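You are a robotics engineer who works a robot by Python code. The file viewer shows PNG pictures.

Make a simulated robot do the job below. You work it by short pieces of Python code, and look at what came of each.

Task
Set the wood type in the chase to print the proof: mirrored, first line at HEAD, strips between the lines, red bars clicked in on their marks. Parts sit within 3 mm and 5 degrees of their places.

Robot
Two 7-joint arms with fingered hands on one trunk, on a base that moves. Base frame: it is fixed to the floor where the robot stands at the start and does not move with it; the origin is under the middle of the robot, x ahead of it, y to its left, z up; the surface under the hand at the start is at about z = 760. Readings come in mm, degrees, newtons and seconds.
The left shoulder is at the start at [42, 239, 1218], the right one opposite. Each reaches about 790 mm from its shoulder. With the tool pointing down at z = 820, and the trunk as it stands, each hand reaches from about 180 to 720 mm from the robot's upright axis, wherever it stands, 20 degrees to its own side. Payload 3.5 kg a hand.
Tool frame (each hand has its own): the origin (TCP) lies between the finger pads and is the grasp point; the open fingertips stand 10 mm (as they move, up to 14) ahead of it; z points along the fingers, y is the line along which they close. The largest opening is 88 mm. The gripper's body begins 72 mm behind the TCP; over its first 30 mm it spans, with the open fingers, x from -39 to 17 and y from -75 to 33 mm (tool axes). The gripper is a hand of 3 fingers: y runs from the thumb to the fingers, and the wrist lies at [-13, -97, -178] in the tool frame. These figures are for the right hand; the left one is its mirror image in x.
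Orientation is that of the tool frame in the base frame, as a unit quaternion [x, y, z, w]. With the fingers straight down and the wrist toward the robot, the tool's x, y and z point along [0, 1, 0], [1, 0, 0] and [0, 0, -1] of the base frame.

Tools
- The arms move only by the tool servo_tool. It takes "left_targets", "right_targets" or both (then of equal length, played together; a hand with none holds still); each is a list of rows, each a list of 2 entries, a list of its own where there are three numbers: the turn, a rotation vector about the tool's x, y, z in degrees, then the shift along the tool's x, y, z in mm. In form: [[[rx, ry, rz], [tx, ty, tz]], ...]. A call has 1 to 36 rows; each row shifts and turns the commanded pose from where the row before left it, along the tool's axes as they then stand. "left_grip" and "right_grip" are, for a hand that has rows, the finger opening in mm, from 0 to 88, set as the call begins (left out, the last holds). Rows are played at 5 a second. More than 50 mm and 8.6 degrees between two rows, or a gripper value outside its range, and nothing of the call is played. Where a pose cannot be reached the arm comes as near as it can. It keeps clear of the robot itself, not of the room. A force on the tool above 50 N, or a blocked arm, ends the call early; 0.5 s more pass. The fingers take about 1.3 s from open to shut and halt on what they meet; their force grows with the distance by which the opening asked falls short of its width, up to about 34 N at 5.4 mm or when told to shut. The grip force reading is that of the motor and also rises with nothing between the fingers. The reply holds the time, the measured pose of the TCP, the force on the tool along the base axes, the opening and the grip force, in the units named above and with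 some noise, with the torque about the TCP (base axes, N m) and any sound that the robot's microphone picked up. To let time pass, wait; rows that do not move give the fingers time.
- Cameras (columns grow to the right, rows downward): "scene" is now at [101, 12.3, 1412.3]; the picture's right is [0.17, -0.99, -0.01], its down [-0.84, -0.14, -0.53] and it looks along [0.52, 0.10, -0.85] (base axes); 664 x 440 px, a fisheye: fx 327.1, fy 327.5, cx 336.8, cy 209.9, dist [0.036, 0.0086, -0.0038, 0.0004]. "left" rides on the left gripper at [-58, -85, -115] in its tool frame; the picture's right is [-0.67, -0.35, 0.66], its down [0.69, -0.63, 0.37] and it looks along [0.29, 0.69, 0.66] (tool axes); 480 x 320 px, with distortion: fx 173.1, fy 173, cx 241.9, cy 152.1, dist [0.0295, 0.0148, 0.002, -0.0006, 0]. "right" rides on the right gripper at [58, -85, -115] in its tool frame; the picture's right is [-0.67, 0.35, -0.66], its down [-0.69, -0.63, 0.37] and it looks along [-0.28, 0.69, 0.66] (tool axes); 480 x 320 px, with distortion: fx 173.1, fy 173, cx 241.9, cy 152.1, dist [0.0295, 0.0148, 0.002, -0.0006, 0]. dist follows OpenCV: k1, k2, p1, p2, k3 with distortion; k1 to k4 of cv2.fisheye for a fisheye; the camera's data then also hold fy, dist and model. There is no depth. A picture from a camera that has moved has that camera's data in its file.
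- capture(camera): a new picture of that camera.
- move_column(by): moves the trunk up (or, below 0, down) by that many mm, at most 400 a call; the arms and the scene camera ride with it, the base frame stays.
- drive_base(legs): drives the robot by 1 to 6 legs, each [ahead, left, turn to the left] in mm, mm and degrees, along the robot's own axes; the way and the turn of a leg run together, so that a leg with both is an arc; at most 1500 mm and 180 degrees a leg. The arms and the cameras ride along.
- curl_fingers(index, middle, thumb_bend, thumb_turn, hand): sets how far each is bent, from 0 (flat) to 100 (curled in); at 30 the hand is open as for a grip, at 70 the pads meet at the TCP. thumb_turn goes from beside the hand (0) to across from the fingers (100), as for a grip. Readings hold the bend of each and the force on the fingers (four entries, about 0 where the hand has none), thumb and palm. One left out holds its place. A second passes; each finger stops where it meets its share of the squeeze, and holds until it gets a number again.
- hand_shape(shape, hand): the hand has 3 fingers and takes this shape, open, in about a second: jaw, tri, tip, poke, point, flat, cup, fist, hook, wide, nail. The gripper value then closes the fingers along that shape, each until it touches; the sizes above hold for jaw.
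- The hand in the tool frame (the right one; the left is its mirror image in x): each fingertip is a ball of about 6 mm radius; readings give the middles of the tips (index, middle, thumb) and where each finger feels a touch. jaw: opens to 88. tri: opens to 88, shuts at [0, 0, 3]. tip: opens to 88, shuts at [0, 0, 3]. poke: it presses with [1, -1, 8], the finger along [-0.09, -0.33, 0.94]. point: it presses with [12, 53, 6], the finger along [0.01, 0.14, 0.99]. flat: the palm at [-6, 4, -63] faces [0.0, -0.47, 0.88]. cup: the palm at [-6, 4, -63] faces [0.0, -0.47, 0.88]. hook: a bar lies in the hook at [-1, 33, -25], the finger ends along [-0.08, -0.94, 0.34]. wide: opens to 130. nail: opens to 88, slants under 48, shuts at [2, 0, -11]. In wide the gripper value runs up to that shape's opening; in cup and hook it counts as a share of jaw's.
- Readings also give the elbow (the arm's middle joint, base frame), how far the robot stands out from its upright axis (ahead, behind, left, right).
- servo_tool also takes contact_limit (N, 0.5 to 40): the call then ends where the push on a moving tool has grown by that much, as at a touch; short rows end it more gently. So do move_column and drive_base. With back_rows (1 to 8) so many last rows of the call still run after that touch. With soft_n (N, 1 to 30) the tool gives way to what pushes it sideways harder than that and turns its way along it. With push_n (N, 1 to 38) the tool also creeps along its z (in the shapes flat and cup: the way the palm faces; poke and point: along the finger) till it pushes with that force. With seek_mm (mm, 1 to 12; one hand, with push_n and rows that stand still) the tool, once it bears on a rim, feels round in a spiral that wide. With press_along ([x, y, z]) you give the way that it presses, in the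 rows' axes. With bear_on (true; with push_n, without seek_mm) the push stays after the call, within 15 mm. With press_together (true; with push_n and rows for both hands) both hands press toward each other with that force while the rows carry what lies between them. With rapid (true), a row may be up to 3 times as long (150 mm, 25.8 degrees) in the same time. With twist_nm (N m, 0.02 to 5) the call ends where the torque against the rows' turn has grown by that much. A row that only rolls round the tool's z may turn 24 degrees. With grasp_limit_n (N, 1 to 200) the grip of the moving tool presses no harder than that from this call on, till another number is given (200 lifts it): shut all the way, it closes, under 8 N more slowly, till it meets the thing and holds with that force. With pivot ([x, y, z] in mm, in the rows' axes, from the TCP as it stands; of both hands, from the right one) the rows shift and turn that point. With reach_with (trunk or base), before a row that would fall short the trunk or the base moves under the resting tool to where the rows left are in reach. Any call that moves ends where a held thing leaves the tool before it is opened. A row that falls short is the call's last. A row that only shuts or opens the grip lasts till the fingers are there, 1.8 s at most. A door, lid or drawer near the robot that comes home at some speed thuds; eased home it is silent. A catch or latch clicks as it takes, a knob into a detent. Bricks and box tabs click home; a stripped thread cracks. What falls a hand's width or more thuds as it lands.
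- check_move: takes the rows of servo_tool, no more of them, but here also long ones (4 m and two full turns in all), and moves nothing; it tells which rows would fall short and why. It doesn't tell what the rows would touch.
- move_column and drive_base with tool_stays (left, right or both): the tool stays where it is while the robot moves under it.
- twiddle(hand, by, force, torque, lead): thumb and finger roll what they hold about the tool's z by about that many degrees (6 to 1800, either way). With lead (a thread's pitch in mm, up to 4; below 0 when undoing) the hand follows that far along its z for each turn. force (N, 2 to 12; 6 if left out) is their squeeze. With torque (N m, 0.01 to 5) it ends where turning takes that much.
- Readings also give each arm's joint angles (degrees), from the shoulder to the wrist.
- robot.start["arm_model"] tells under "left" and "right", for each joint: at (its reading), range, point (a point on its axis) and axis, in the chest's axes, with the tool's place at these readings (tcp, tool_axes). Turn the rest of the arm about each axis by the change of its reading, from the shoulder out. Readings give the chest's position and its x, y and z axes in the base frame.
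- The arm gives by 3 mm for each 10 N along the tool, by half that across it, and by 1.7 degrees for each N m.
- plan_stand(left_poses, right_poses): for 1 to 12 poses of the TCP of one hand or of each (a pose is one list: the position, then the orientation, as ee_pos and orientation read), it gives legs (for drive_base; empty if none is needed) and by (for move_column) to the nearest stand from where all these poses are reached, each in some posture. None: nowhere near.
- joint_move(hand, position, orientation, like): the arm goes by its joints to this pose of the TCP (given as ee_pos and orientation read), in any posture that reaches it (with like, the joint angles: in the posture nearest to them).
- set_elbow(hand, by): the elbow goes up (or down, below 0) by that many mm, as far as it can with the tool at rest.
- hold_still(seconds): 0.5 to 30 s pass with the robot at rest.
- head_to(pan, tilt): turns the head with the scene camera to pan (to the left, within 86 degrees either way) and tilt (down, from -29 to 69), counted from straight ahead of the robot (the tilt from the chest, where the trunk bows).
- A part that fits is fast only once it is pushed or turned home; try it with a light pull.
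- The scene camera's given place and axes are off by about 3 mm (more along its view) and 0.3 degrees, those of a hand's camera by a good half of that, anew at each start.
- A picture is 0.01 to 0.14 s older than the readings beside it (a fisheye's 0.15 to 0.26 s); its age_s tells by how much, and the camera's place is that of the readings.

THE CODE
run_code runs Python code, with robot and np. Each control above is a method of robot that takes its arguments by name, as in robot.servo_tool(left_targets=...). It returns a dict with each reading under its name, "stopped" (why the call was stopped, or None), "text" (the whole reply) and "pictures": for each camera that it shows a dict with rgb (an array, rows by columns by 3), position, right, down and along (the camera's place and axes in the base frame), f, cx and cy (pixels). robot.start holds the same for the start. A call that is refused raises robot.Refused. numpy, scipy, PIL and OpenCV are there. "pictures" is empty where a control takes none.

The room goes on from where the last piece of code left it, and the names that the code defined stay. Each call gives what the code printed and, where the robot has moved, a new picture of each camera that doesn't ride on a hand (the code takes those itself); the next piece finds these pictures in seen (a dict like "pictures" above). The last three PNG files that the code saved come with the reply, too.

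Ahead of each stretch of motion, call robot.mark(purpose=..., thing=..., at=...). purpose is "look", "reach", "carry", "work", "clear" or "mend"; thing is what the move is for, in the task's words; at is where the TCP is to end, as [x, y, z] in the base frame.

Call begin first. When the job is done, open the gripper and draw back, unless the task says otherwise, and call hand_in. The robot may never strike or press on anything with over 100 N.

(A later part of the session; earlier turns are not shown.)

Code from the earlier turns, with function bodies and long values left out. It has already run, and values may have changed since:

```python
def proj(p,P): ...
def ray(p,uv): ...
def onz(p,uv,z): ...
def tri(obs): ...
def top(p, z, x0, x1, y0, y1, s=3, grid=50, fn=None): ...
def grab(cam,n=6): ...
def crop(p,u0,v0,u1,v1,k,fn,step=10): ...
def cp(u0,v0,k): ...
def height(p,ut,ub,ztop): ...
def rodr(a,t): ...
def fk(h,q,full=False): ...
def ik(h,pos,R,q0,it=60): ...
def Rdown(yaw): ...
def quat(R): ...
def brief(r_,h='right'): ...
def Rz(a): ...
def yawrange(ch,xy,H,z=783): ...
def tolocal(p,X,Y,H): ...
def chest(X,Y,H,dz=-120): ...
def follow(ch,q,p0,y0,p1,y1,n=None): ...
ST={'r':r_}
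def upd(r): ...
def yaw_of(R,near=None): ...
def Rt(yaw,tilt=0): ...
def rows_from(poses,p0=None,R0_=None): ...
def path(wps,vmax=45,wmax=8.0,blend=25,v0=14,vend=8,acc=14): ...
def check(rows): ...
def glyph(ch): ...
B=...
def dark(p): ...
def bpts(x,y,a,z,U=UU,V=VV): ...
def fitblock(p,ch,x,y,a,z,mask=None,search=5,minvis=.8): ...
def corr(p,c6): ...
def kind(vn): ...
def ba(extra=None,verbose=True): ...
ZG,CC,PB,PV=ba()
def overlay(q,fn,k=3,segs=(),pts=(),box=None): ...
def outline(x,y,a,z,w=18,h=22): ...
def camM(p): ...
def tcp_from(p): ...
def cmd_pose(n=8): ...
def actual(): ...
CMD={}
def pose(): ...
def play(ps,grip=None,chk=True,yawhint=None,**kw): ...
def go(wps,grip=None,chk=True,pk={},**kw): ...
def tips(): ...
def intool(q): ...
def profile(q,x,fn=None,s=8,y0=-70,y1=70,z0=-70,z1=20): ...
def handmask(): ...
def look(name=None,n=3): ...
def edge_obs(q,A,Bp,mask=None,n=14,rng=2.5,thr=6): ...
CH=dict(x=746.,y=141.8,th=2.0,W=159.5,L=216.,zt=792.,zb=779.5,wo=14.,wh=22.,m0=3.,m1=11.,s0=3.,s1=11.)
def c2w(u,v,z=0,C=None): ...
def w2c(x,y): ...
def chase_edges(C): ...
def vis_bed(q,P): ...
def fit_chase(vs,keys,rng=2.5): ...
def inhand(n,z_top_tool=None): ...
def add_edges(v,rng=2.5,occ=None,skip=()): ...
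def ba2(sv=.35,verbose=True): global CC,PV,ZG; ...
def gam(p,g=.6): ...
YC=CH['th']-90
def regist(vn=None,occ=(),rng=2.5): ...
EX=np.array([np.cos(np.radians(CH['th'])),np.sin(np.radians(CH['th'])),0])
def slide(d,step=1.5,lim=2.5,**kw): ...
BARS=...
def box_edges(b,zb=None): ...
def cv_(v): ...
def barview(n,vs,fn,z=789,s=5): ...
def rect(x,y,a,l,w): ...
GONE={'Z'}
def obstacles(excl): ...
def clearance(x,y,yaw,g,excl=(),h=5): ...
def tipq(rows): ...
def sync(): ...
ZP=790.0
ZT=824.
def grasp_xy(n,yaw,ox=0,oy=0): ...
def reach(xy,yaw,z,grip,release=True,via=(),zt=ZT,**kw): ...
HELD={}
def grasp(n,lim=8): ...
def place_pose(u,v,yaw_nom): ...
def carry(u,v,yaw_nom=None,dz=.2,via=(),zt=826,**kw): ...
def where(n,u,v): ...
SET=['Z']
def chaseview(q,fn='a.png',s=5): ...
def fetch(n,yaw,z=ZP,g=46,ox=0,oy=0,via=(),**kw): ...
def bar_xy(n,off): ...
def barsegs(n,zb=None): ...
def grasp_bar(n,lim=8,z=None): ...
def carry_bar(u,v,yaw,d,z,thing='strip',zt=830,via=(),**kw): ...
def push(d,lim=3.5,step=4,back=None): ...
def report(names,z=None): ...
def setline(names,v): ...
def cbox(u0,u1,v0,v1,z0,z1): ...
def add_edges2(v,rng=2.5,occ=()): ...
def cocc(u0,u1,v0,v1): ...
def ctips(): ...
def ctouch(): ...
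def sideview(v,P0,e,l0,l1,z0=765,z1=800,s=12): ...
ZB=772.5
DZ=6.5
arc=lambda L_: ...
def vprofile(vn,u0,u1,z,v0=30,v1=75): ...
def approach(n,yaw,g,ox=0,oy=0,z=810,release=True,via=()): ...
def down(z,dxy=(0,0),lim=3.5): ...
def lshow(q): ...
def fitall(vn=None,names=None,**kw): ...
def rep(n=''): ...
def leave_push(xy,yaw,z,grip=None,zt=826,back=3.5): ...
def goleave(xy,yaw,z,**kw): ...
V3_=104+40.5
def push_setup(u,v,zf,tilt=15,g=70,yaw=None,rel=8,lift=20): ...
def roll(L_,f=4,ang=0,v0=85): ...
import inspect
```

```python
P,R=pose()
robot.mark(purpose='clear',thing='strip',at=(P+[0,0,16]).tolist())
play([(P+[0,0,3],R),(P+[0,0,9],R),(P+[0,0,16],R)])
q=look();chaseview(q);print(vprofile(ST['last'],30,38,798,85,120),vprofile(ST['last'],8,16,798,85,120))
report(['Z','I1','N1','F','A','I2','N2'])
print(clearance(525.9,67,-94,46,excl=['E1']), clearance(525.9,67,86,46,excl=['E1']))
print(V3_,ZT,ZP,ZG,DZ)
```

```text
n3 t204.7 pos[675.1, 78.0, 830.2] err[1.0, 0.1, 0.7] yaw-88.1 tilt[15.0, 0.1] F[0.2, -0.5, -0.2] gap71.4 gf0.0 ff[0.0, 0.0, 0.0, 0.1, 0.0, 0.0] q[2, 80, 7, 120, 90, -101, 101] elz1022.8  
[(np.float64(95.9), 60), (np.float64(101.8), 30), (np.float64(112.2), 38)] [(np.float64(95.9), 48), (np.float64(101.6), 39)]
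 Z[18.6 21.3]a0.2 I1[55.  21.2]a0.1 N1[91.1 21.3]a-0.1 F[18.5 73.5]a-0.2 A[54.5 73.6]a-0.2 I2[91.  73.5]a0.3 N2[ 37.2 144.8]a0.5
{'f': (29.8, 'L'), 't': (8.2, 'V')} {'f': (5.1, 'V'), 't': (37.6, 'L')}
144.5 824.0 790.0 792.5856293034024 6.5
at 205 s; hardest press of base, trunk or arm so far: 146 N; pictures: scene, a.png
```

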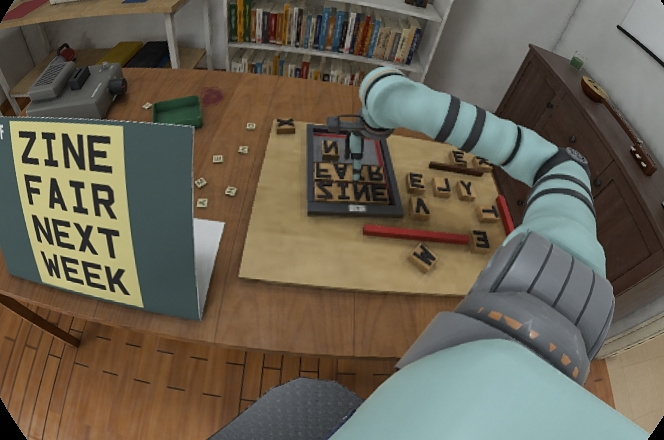

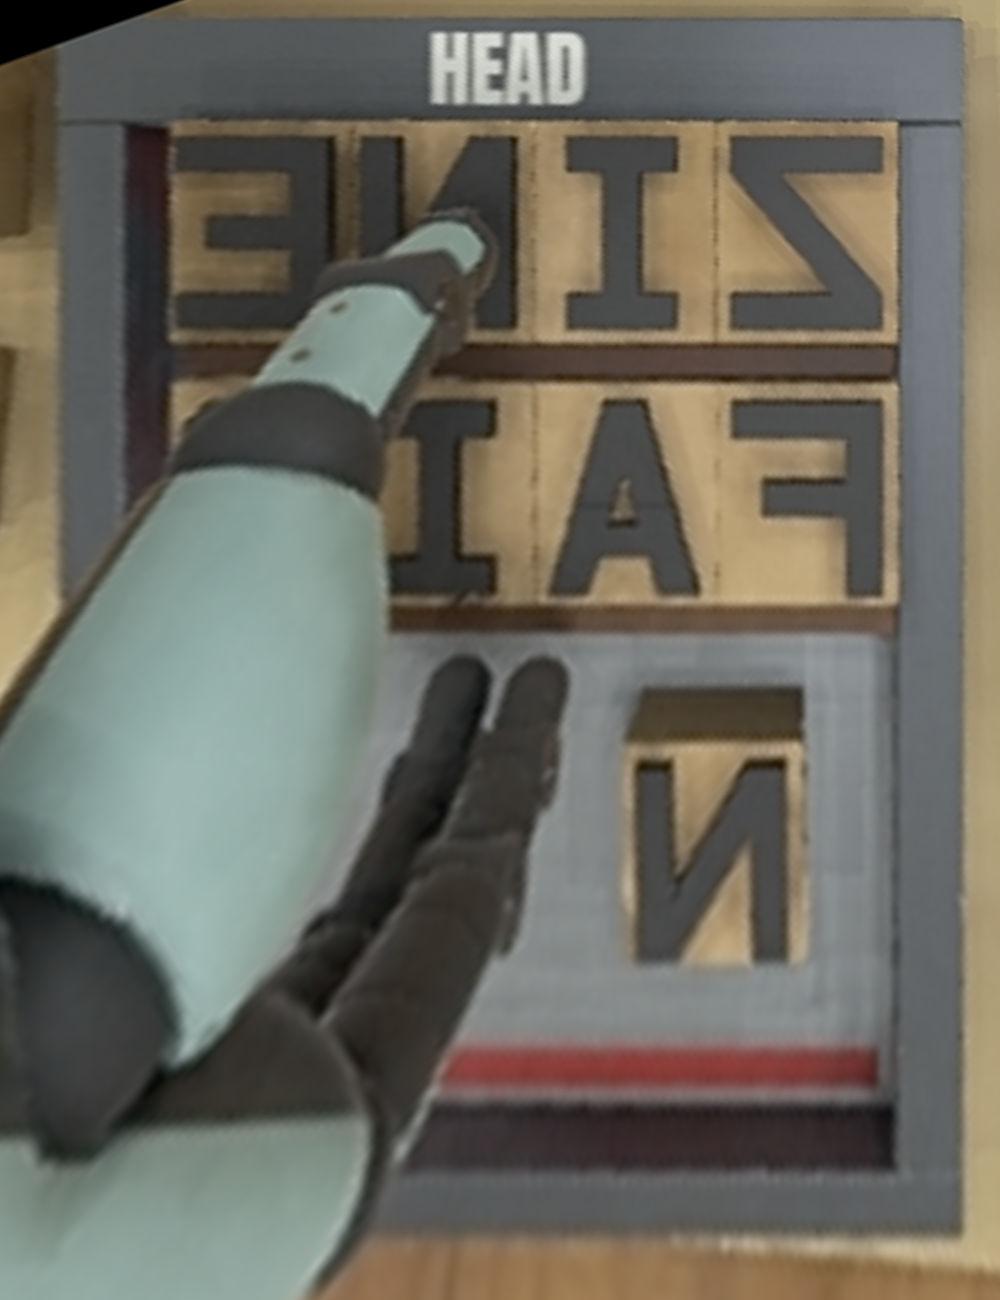

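```python
d=approach('E1',-94,46,release=False);print(d)
```

```text
n9 t206.8 pos[527.1, 65.7, 810.9] err[1.2, -1.3, 0.9] yaw-93.7 tilt[0.4, -0.1] F[1.1, -0.8, 1.0] gap45.1 gf0.0 ff[0.0, 0.1, 0.0, 0.0, 0.0, 0.0] q[-31, 60, 35, 123, 64, -84, 80] elz986.7  
V56 E1(-0.7,-0.4,-0.3|0.95,1.1) V(-0.4,-0.4,+0.6|0.91,0.6) L(-0.3,-0.2,+0.1|0.89,1.2) Y(-0.0,-0.3,+0.0|0.88,1.4)
block in tool frame [-1.9 -0.8  0. ] wanted 0 0
[-1.87144629e+00  9.19284187e-01 -2.46876323e-16]
at 207 s; hardest press of base, trunk or arm so far: 146 N; pictures: scene, r.png
```

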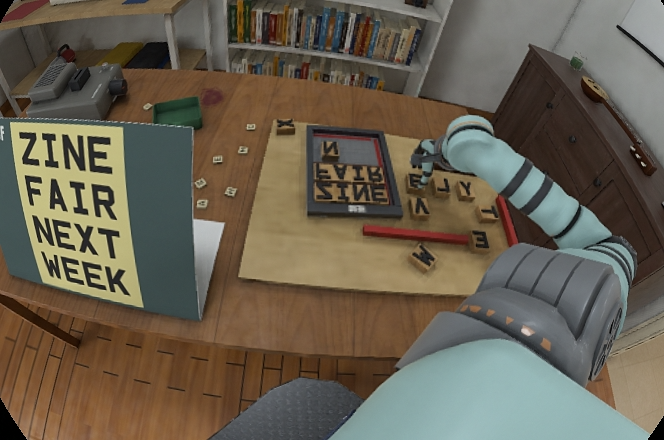

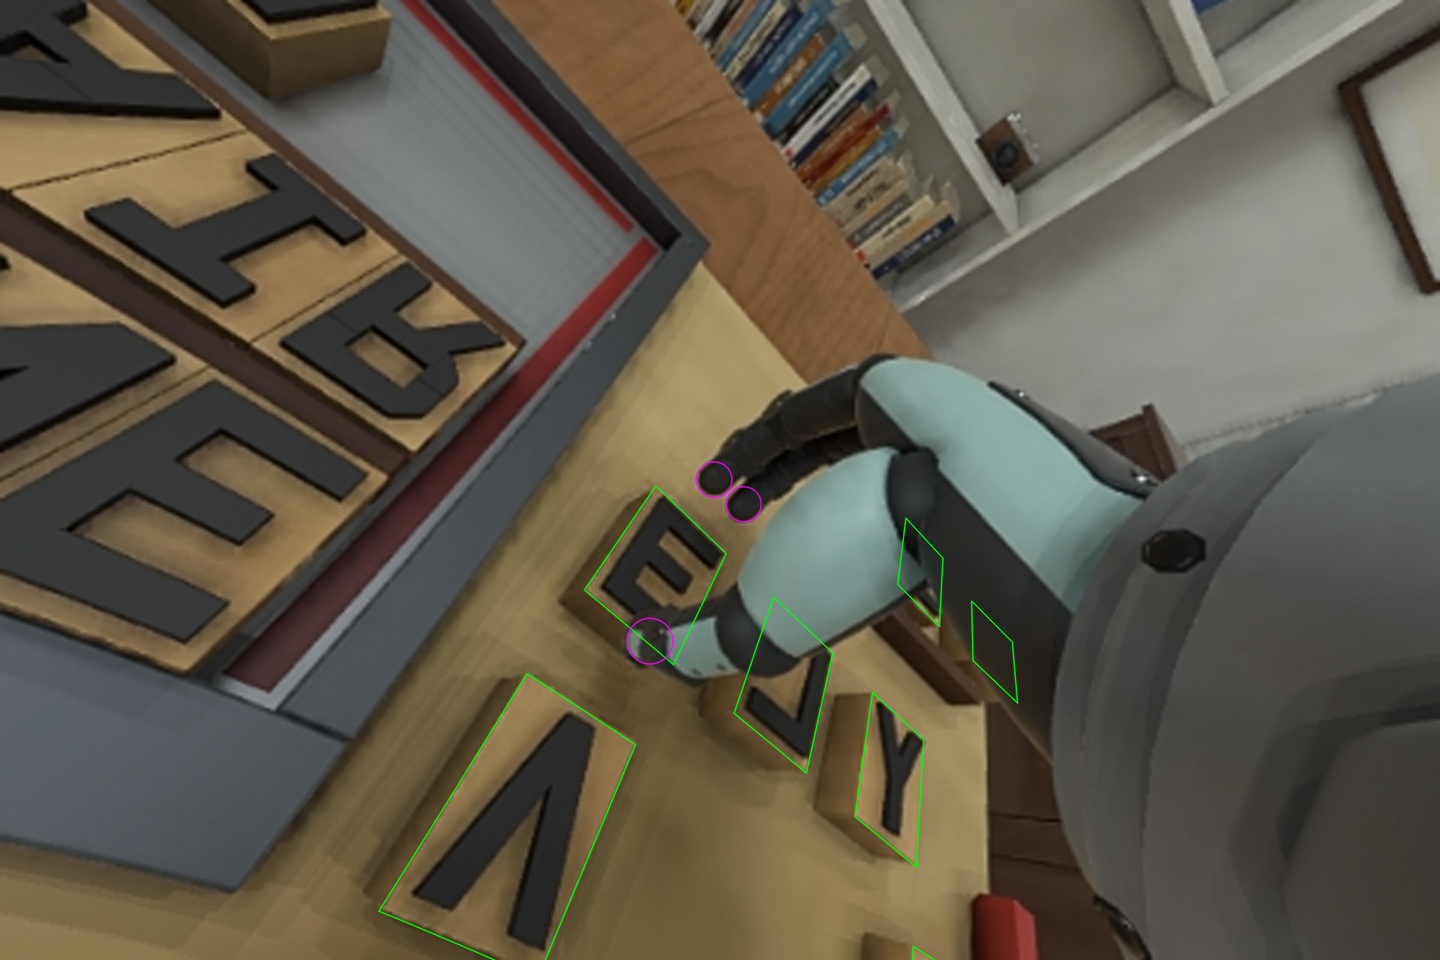

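```python
r=down(789.5,d[:2]*.8)
if r['stopped'] is None:
    grasp('E1')
    print(place_pose(76.5,V3_,YC))
```

```text
n5 t208.3 pos[525.2, 66.2, 788.5] err[0.8, -1.5, -1.0] yaw-93.7 tilt[0.4, -0.2] F[-0.6, 0.3, 0.5] gap45.7 gf0.1 ff[0.0, 0.0, 0.0, 0.1, 0.1, 0.0] q[-30, 57, 32, 122, 60, -81, 79] elz974.5  
n1 t209.3 pos[525.3, 66.2, 788.5] err[0.9, -1.6, -1.0] yaw-93.7 tilt[0.4, -0.1] F[-1.1, 0.1, 0.5] gap40.0 gf7.9 ff[4.4, 2.4, 0.0, 0.0, 6.9, 0.1] q[-30, 57, 32, 122, 60, -81, 79] elz974.5  ['right_mean force: [-0.09, 0.0, 0.32]', 'right_touch: [[5.0, 22.5, 1.8], [-10.1, 22.0, 3.1], [0.2, -22.2, 1.6]]']
held E1 [0.3 0.4] 179.3 0.93
(array([672.57573352,  -2.14303301]), np.float64(-87.50940013305706))
at 209 s; hardest press of base, trunk or arm so far: 146 N; pictures: scene
```

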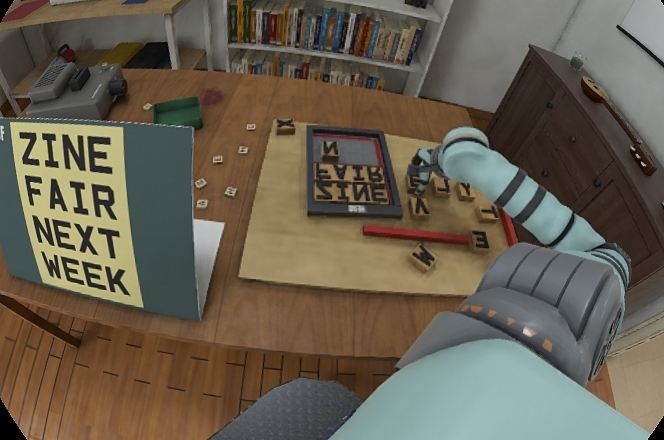

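```python
r=carry(77,V3_,dz=.8)
robot.mark(purpose='work',thing='wood type E',at=(CMD['p']+EX*23).tolist())
r=push(EX*25,lim=2.5,step=4)
q=where('E1',54,V3_);chaseview(q)
```

```text
n10 t211.8 pos[671.4, -1.7, 796.6] err[-0.7, 0.4, -0.2] yaw-87.6 tilt[0.3, -0.2] F[0.5, 0.3, 0.2] gap39.3 gf8.3 ff[4.4, 2.8, 0.0, 0.0, 7.5, 0.1] q[6, 70, 2, 110, 63, -88, 90] elz978.2  ['right_touch: [[5.0, 22.0, 2.5], [-9.1, 21.2, 3.5], [0.1, -21.8, 1.7]]']
n8 t214.2 pos[694.9, -0.6, 796.3] err[0.3, 0.6, 0.2] yaw-87.6 tilt[0.4, -0.0] F[-2.1, -0.5, 0.1] gap40.3 gf7.9 ff[4.6, 2.8, 0.0, 0.0, 7.4, 0.0] q[12, 69, -2, 109, 63, -92, 92] elz967.2 STOP:stopped in row 8 (right hand): the force on the tool changed by as muc ['right_touch: [[3.9, 23.0, 3.5], [-8.9, 20.7, 2.7], [-0.9, -22.3, 1.9]]']
E1: uv[ 55.  144.4] a0.2 s0.90 | cmd uv [ 54.4 144.3] F[18.6 72.8]a0.0 A[54.6 72.9]a-0.2
at 214 s; hardest press of base, trunk or arm so far: 146 N; pictures: scene, a.png
```

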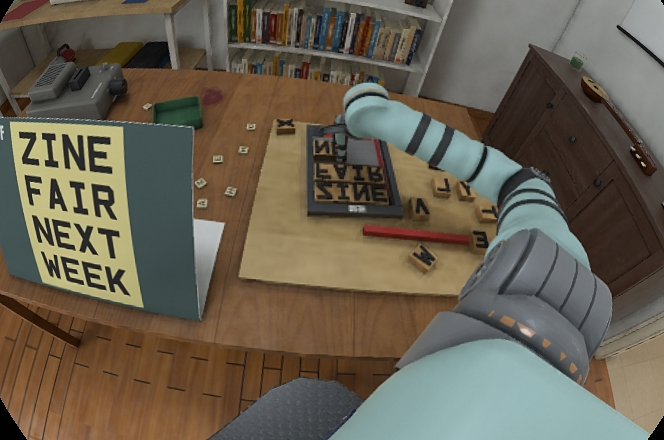

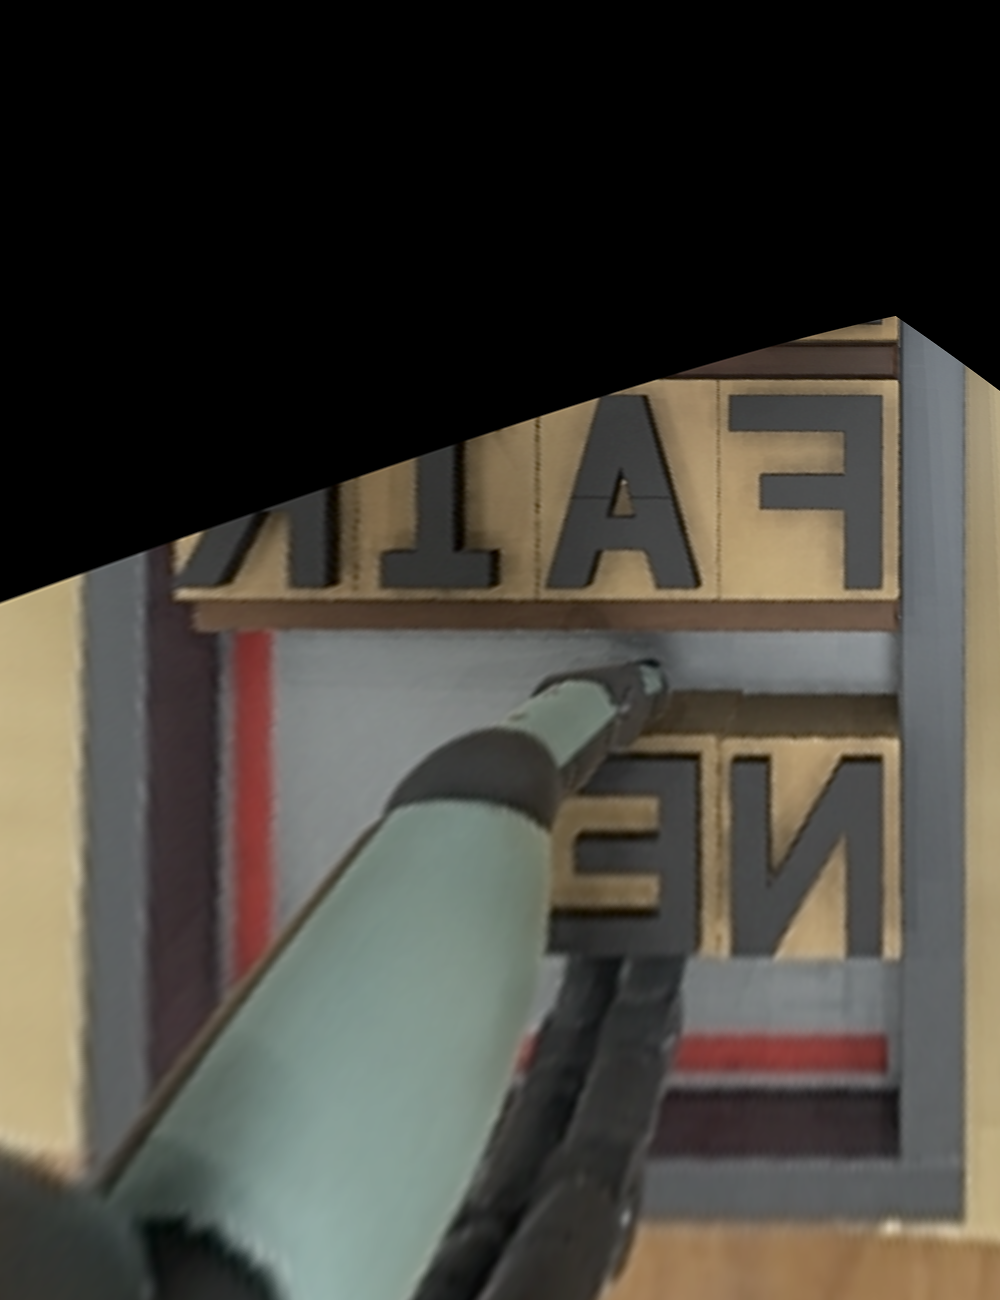

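```python
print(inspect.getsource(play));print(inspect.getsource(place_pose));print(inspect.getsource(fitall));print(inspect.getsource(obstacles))
B['N2']=[*c2w(18.3,144.6)[:2],CH['th']+90]
for yaw in (10.7,-169.3):
  print(yaw,clearance(*B['X'][:2],yaw,46,excl=['X']))
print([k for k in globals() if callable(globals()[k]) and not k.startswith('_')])
```

```text
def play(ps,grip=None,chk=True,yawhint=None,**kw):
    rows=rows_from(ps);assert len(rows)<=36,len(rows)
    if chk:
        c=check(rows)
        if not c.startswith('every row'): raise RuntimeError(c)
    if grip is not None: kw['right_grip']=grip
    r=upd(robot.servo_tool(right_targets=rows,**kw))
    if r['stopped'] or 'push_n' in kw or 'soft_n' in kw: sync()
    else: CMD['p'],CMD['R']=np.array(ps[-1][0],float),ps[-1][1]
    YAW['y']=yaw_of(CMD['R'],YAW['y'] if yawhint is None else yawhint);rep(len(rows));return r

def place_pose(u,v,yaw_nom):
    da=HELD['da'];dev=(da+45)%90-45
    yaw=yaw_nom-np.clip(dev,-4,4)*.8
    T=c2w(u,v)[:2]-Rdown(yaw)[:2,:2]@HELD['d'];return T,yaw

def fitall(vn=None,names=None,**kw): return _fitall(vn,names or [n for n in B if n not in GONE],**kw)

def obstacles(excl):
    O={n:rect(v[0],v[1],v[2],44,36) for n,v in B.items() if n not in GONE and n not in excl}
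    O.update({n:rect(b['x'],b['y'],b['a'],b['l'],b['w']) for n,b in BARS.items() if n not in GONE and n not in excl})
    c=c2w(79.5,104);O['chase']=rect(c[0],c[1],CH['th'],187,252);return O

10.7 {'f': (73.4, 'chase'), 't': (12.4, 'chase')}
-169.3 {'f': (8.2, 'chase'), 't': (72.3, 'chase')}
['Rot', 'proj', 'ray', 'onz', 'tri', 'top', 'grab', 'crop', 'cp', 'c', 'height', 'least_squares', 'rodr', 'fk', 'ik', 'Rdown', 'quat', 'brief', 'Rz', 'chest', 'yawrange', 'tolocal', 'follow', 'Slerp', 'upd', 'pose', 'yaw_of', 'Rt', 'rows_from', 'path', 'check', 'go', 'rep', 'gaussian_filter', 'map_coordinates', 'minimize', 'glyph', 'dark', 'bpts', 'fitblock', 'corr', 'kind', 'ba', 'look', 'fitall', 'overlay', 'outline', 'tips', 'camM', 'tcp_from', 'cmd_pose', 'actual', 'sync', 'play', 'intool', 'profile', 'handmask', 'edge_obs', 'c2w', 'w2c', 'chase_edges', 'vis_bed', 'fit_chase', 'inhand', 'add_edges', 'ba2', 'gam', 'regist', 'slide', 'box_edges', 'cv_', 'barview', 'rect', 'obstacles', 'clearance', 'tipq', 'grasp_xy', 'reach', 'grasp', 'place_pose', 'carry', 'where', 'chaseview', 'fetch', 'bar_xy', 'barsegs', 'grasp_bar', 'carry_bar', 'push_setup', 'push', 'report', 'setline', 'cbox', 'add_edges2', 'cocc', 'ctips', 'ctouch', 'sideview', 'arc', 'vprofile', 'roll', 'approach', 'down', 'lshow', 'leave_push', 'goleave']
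at 214 s; hardest press of base, trunk or arm so far: 146 N; pictures: none, as the robot has not moved
```

```python
try:
    d=approach('X',10.7,46);print(d)
except RuntimeError as e: print(e)
```

```text
n18 t219.3 pos[815.3, -81.8, 812.5] err[-0.9, -1.1, 2.5] yaw10.7 tilt[-0.0, -0.0] F[1.1, 0.5, -0.3] gap45.9 gf0.0 ff[0.0, 0.1, 0.0, 0.0, 0.1, 0.0] q[62, 52, -11, 33, 114, -102, -48] elz1000.1  
V59 X(+1.6,-2.5,+0.4|0.87,1.1)
block in tool frame [-1.8  2.2  0. ] wanted 0 0
[ 2.45844242e+00 -1.37246233e+00  1.09951803e-18]
at 219 s; hardest press of base, trunk or arm so far: 146 N; pictures: scene, r.png
```

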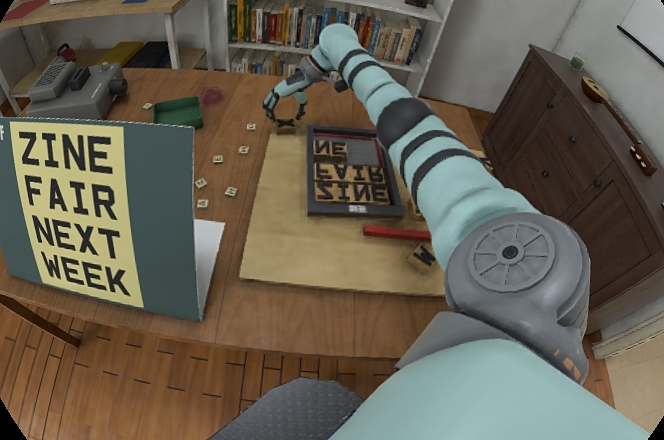

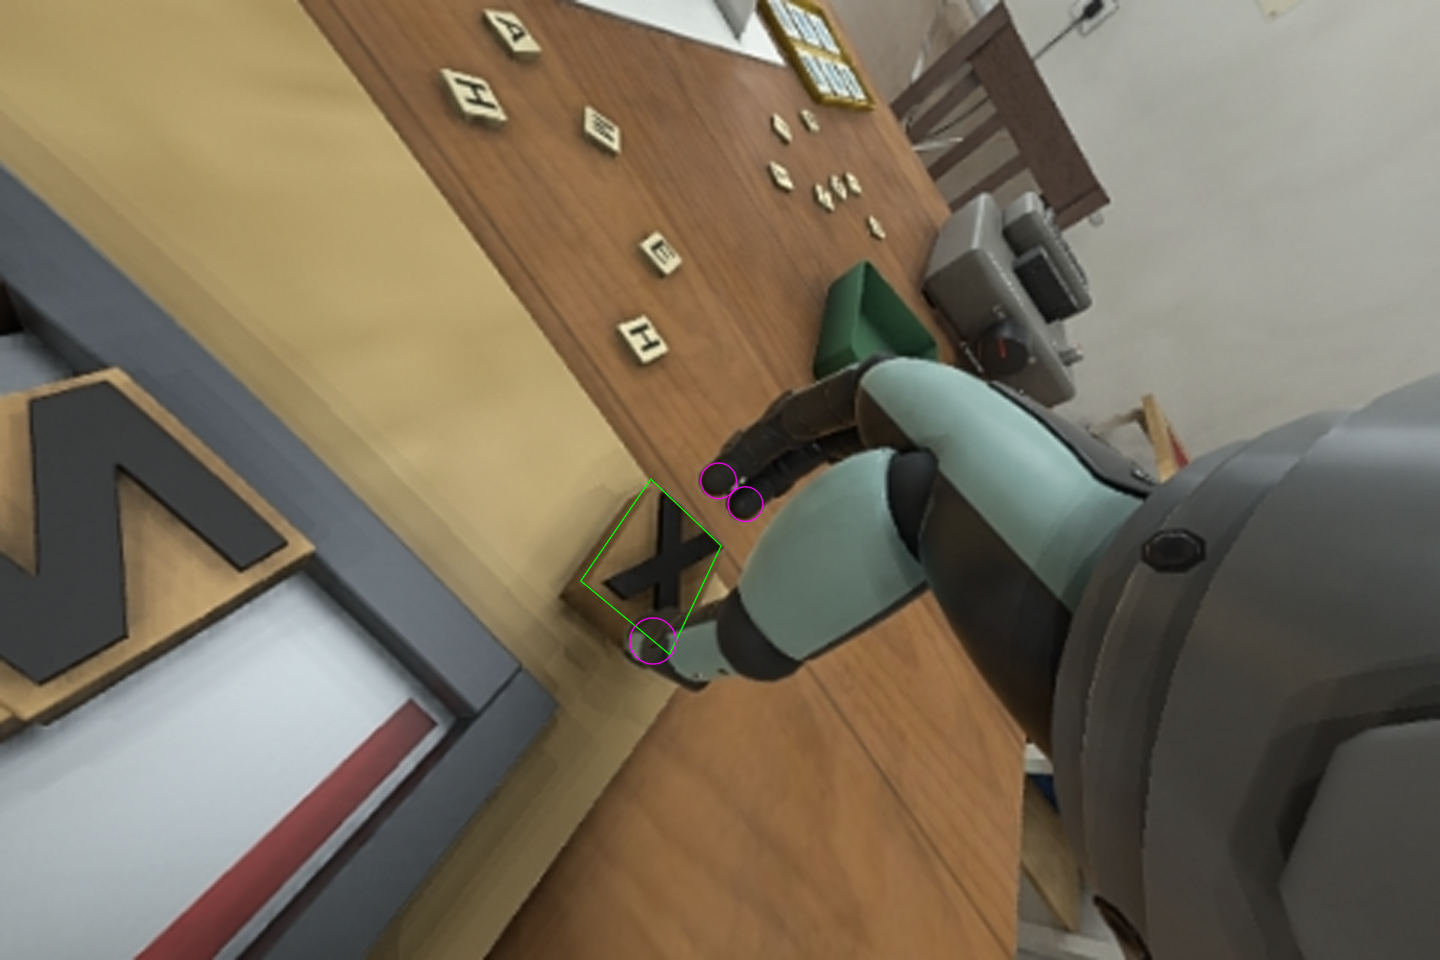

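```python
B['X']=[817.8,-83.2,11.1]
r=down(788.5,d[:2]*.85)
if r['stopped'] is None:
    grasp('X');print(ST['act'][0], place_pose(93.5,V3_,YC))
```

```text
n5 t220.6 pos[819.0, -82.6, 789.1] err[0.7, -0.7, 0.6] yaw10.6 tilt[-0.1, 0.0] F[0.2, 0.3, 0.4] gap45.9 gf0.1 ff[0.0, 0.0, 0.0, 0.1, 0.2, 0.0] q[64, 50, -12, 26, 112, -99, -54] elz1002.3  
n1 t221.7 pos[818.9, -82.8, 789.5] err[0.6, -0.9, 1.0] yaw10.6 tilt[-0.1, -0.1] F[-0.1, -1.0, -0.1] gap39.0 gf8.6 ff[4.7, 2.3, 0.0, 0.0, 7.0, 0.0] q[64, 50, -12, 26, 112, -99, -54] elz1001.3  ['right_mean force: [0.15, 0.1, -0.05]', 'right_touch: [[5.0, 22.0, 3.4], [-8.5, 22.2, 3.1], [-0.4, -21.8, 2.8]]']
held X [1.2 0. ] 0.8 0.84
[818.89552031 -82.79581858 789.45283221] (array([654.6568948 ,  -3.09235366]), np.float64(-88.66257642179029))
at 222 s; hardest press of base, trunk or arm so far: 146 N; pictures: scene
```

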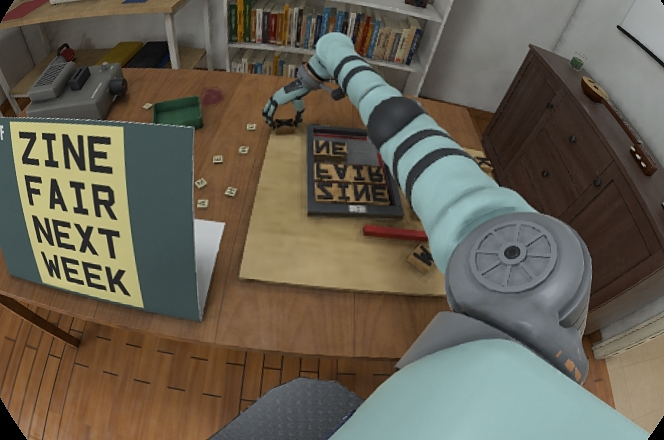

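```python
r=carry(94,V3_,dz=1.5)
robot.mark(purpose='work',thing='wood type X',at=(CMD['p']+EX*4).tolist())
r=slide(EX*6.5)
q=where('X',90,V3_);chaseview(q)
```

```text
n19 t226.5 pos[654.3, -2.7, 797.1] err[0.1, 0.4, 0.6] yaw-88.6 tilt[0.2, -0.2] F[0.3, 0.4, -0.7] gap38.2 gf8.1 ff[5.3, 2.1, 0.1, 0.0, 7.5, 0.1] q[2, 75, 2, 110, 63, -84, 91] elz996.8  ['right_touch: [[5.4, 21.5, 3.1], [-9.5, 21.1, 2.9], [-1.0, -22.8, 3.1]]']
n5 t228.1 pos[657.8, -2.9, 796.5] err[-1.1, 0.5, -0.5] yaw-88.7 tilt[0.2, -0.2] F[-1.6, 1.4, -0.6] gap38.8 gf8.8 ff[5.3, 2.3, 0.1, 0.0, 8.0, 0.0] q[4, 74, 1, 110, 63, -84, 92] elz996.0 STOP:stopped in row 5 (right hand): the force on the tool changed by as muc ['right_touch: [[5.2, 21.2, 2.3], [-9.1, 20.9, 3.4], [-0.9, -23.1, 4.1]]']
X: uv[ 91.4 144.2] a1.0 s0.81 | cmd uv [ 89.2 145. ] F[19.5 73.6]a-0.1 A[55.6 73.7]a-0.1 I2[92.  73.6]a-0.2 N2[ 19.1 145.4]a0.2 E1[ 55.5 144.5]a0.4
at 228 s; hardest press of base, trunk or arm so far: 146 N; pictures: scene, a.png
```

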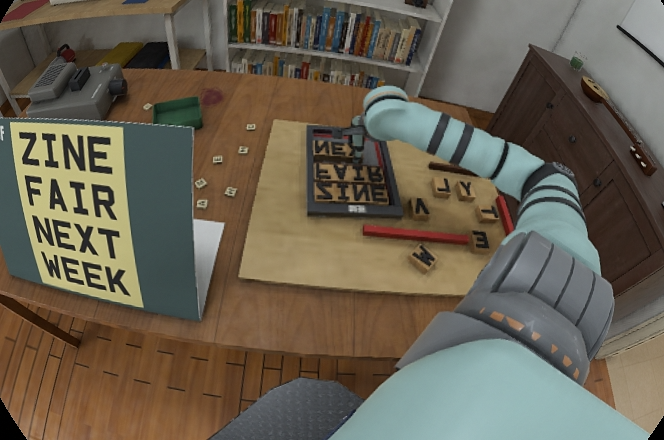

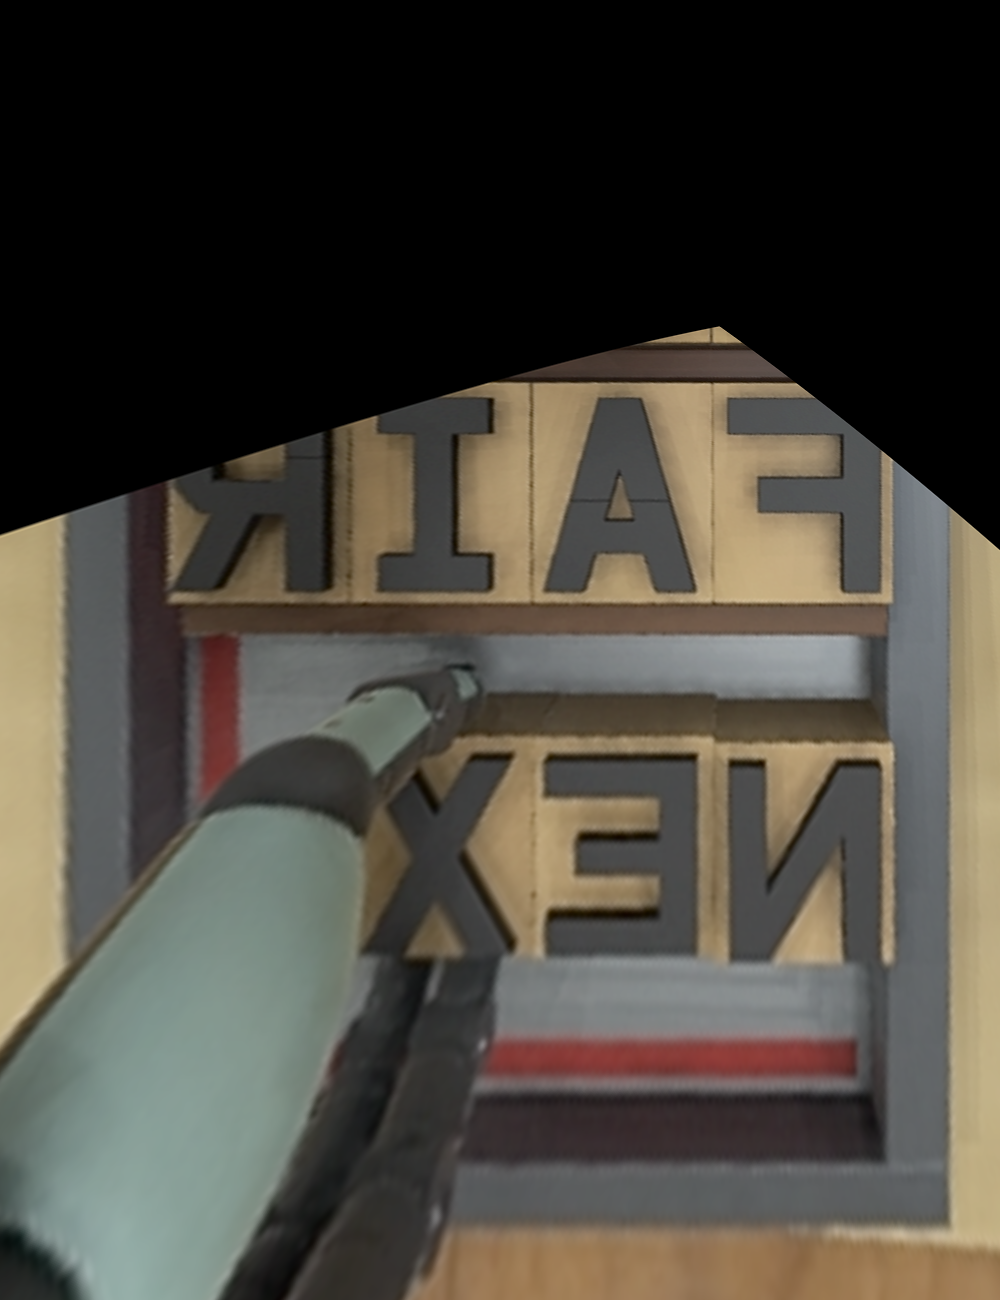

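```python
print(clearance(*B['T'][:2],1.1,45,excl=['T']))
try:
    d=approach('T',1.1,45);print(d)
except RuntimeError as e: print(e)
```

```text
{'f': (23.9, 'Y'), 't': (3.9, 'SB')}
n17 t232.3 pos[360.9, 136.2, 810.1] err[-1.2, 0.5, 0.1] yaw1.1 tilt[0.0, -0.2] F[0.1, 0.1, -0.5] gap45.7 gf0.1 ff[0.1, 0.1, 0.0, 0.0, 0.0, 0.0] q[-40, 58, 51, 78, 148, -109, -61] elz1015.9  
V62 W(-0.8,+1.3,+0.9|0.88,2.1) P(+1.2,+1.2,-0.9|0.89,0.6) E4(+0.6,+1.6,-0.7|0.92,1.2) T(+1.0,+1.9,+0.2|0.91,1.1) E3(+0.4,+3.2,-0.5|0.84,1.7) K(-0.4,+3.6,-0.0|0.81,1.1) V(-0.9,+1.7,+0.7|0.78,2.4)
block in tool frame [ 1.3  2.2 -0. ] wanted 0 0
[2.17562312e+00 1.33907583e+00 1.66634526e-16]
at 232 s; hardest press of base, trunk or arm so far: 146 N; pictures: scene, r.png
```

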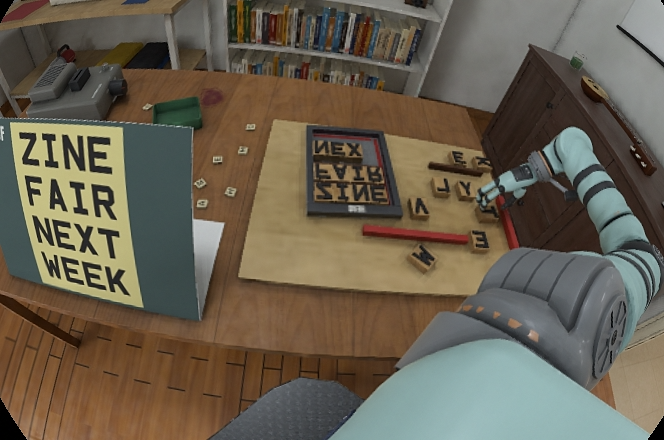

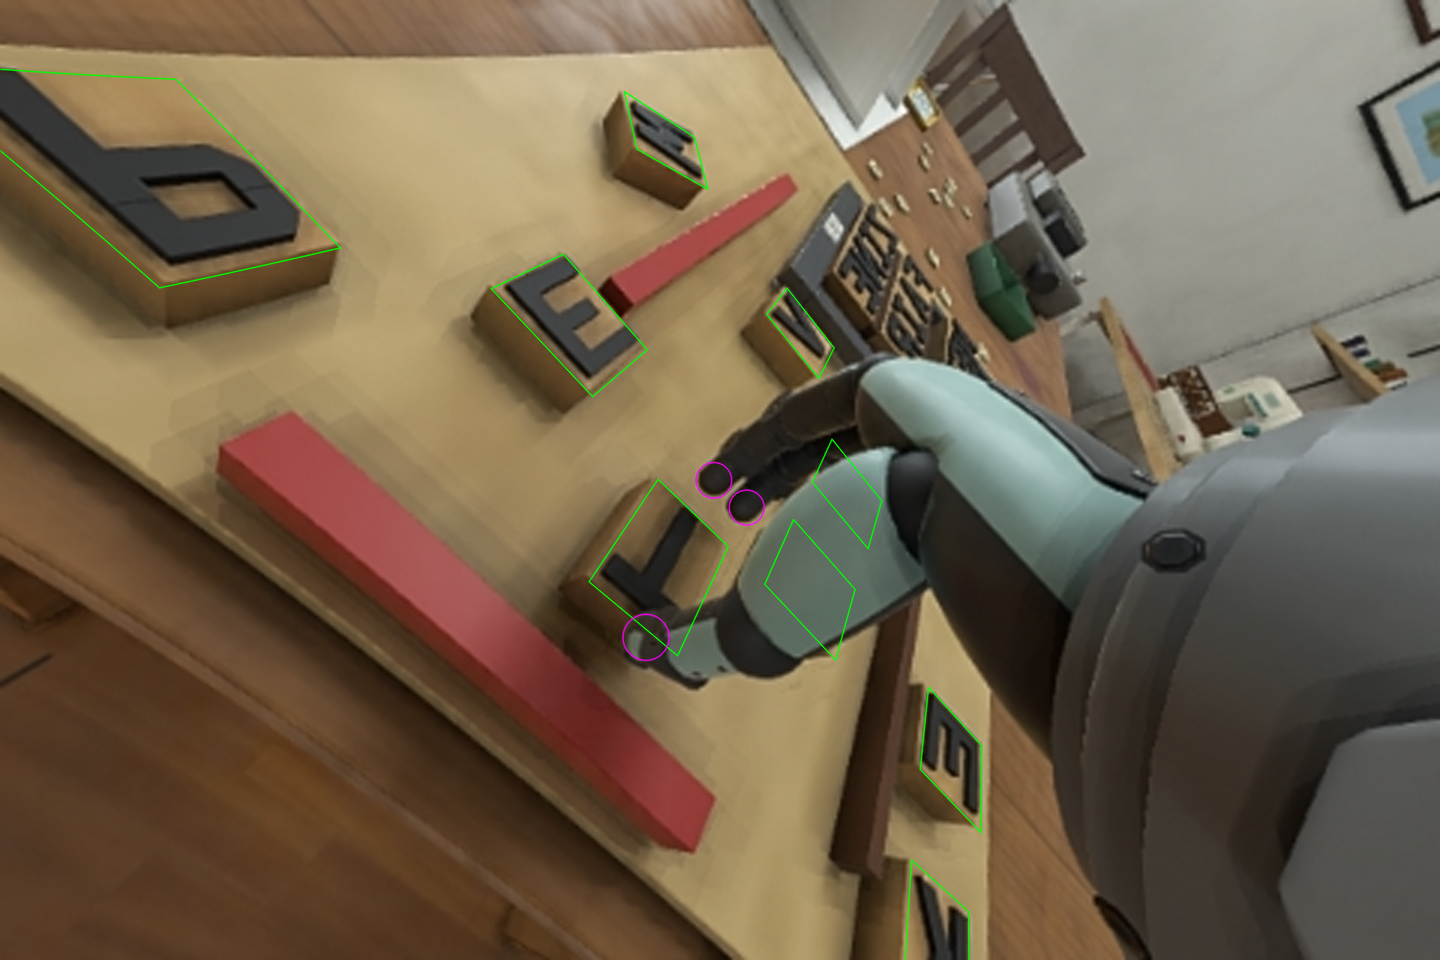

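```python
r=down(790,d[:2]*.85)
if r['stopped'] is None:
    grasp('T');print(ST['act'][0], place_pose(129.5,V3_,YC))
```

```text
n5 t233.7 pos[362.7, 136.5, 789.6] err[-1.2, -0.3, -0.4] yaw1.0 tilt[0.0, -0.0] F[0.2, 0.0, 0.1] gap45.7 gf0.0 ff[0.1, 0.0, 0.0, 0.1, 0.0, 0.1] q[-38, 57, 49, 77, 146, -108, -62] elz1003.0  
n1 t234.8 pos[362.7, 136.5, 789.7] err[-1.2, -0.3, -0.3] yaw1.0 tilt[0.1, -0.1] F[0.3, 0.2, 0.5] gap39.1 gf8.1 ff[4.5, 2.8, 0.1, 0.1, 7.4, 0.1] q[-38, 57, 49, 77, 146, -108, -62] elz1003.0  ['right_mean force: [0.09, 0.2, -0.01]', 'right_touch: [[4.8, 22.2, 2.7], [-8.9, 21.9, 3.3], [0.7, -21.5, 2.1]]']
held T [-0.7  0.9] 179.8 0.9
[362.71632061 136.50306331 789.68185965] (array([620.54430406,  -3.43882652]), np.float64(-87.8547370893421))
at 235 s; hardest press of base, trunk or arm so far: 146 N; pictures: scene
```

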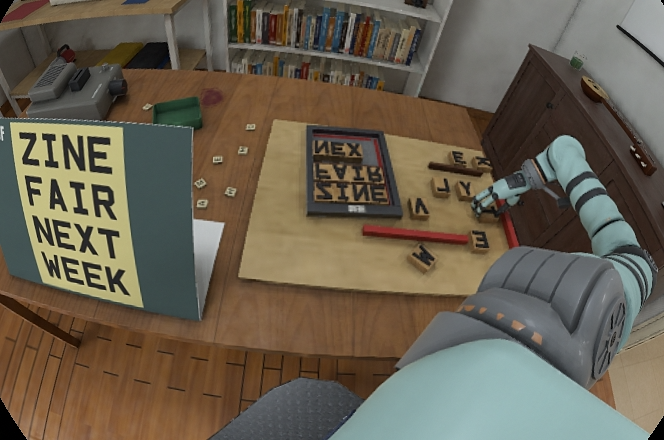

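```python
r=carry(130,V3_,dz=.5)
robot.mark(purpose='work',thing='wood type T',at=(CMD['p']+EX*4).tolist())
r=slide(EX*6.5)
q=where('T',126,V3_);chaseview(q)
```

```text
n17 t238.7 pos[618.8, -2.9, 797.8] err[-1.3, 0.5, 0.8] yaw-87.8 tilt[0.4, 0.1] F[-0.9, -0.5, 0.2] gap38.8 gf7.5 ff[4.7, 2.5, 0.1, 0.0, 7.2, 0.0] q[-9, 81, 7, 109, 64, -72, 88] elz1037.6  ['right_touch: [[4.4, 20.6, 3.3], [-9.0, 21.3, 3.1], [1.5, -23.0, 2.8]]']
n5 t240.4 pos[624.0, -3.3, 797.6] err[-0.1, 0.1, 0.7] yaw-87.8 tilt[0.4, 0.1] F[-2.4, -0.2, -0.5] gap38.7 gf7.5 ff[5.0, 3.1, 0.1, 0.1, 7.9, 0.0] q[-7, 81, 6, 109, 64, -73, 89] elz1035.8 STOP:stopped in row 5 (right hand): the force on the tool changed by as muc ['right_touch: [[5.1, 21.1, 3.4], [-9.5, 21.3, 2.8], [-0.5, -22.8, 2.4]]']
T: uv[127.  144.9] a1.3 s0.84 | cmd uv [126.  144.6] A[54.6 74.1]a-0.0 I2[91.2 73.8]a-0.0 R[127.5  73.8]a-1.1 N2[ 18. 146.]a0.0 E1[ 54.2 145.1]a0.1 X[ 90.6 145. ]a0.1
at 240 s; hardest press of base, trunk or arm so far: 146 N; pictures: scene, a.png
```

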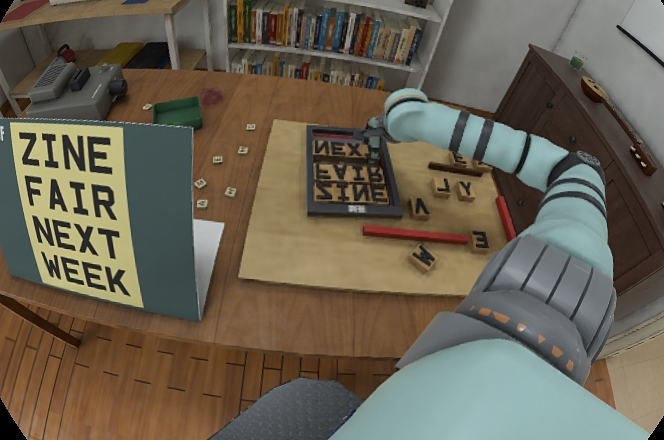

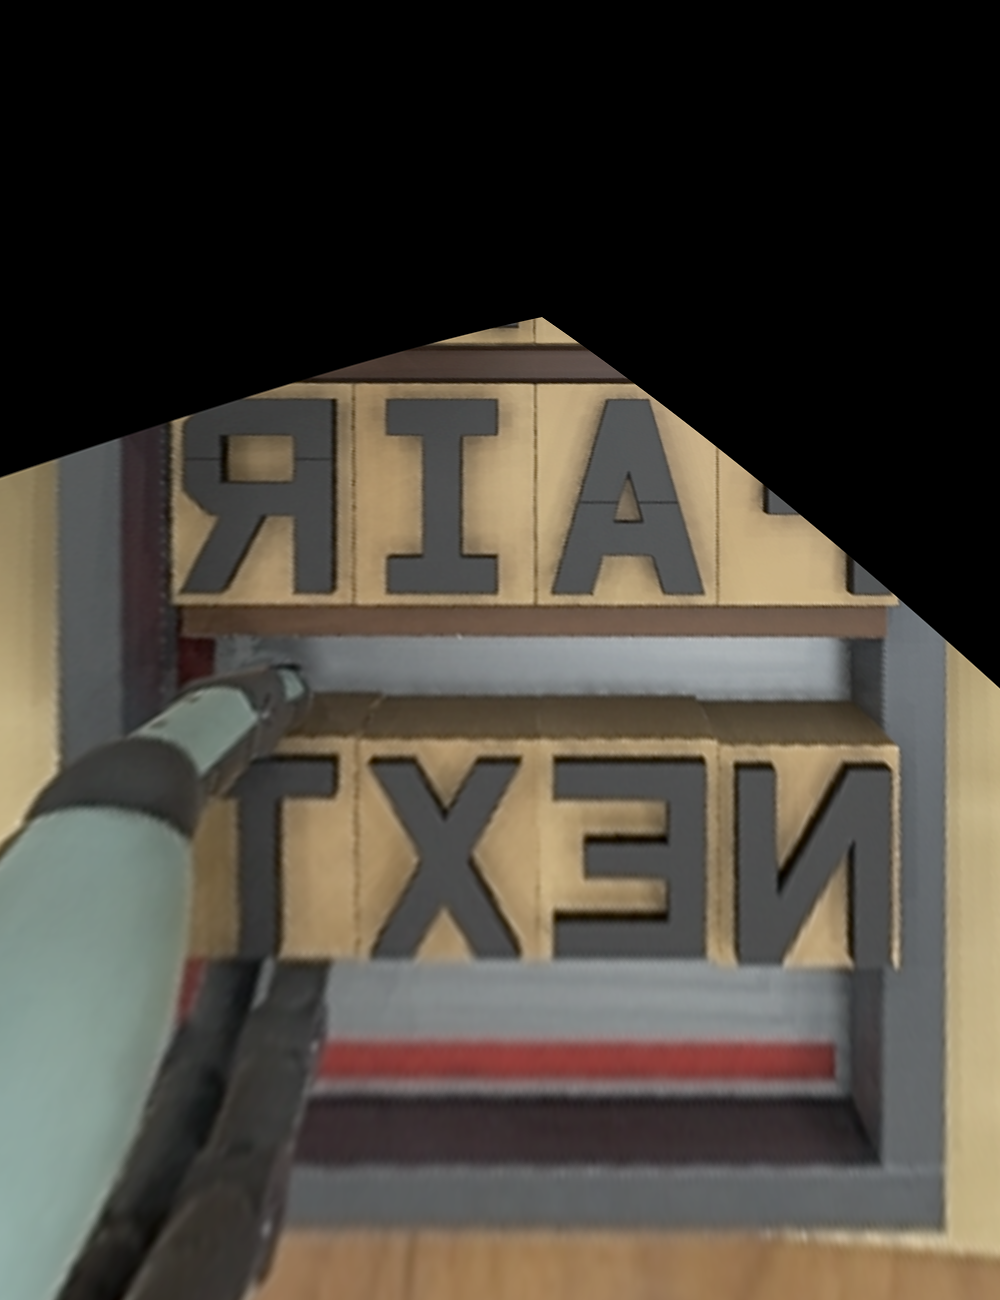

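```python
setline(['N2','E1','X','T'],145)
for off in (15,20,25,30):
    print(off,clearance(*bar_xy('S2',off),-94,13,excl=['S2'],h=8))
```

```text
15 {'f': (-7.8, 'E3'), 't': (17.8, 'E3')}
20 {'f': (-2.8, 'E3'), 't': (20.0, 'E3')}
25 {'f': (2.2, 'E3'), 't': (22.9, 'E3')}
30 {'f': (7.2, 'E3'), 't': (24.7, 'L')}
at 240 s; hardest press of base, trunk or arm so far: 146 N; pictures: none, as the robot has not moved
```

```python
xy=bar_xy('S2',28);P,R=pose()
robot.mark(purpose='reach',thing='strip',at=[xy[0],xy[1],786.3])
play([(P,R),(P+[0,0,8],R),(P+[0,0,22],R)],grip=45)
go([(xy[0],xy[1],824,-94),(xy[0],xy[1],806,-94)],grip=13,pk=dict(blend=16,v0=22,vend=6,acc=12))
q=look();f=fitall(minvis=.4,smin=.7)
barview('S2',[ST['last']],'a.png',z=ZB+16.3,s=7)
overlay(q,'r.png',k=3,segs=[outline(*B[m],ZG-1) for m in B if m not in GONE]+list(barsegs('S2')),pts=tips())
print(ST['act'][0])
```

```text
n3 t241.9 pos[624.9, -2.6, 818.4] err[0.9, 0.8, -0.6] yaw-87.7 tilt[0.3, 0.0] F[-1.1, -0.4, 0.4] gap44.9 gf0.0 ff[0.1, 0.0, 0.1, 0.0, 0.0, 0.0] q[-9, 84, 9, 111, 67, -74, 89] elz1049.3  
n8 t243.8 pos[430.1, 3.4, 805.6] err[-0.5, 1.0, -0.4] yaw-94.3 tilt[0.0, 0.2] F[0.8, -0.6, 0.1] gap10.7 gf0.0 ff[0.0, 0.0, 0.1, 0.0, 0.1, 0.1] q[-38, 67, 39, 100, 71, -60, 58] elz1031.5  
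V65 K(+1.8,+3.4,+1.7|0.77,1.6) L(+0.4,+1.4,+0.0|0.94,0.5) Y(+0.6,+1.6,-0.2|0.88,0.7)
[430.14624575   3.44625662 805.56123051]
at 244 s; hardest press of base, trunk or arm so far: 146 N; pictures: scene, a.png, r.png
```

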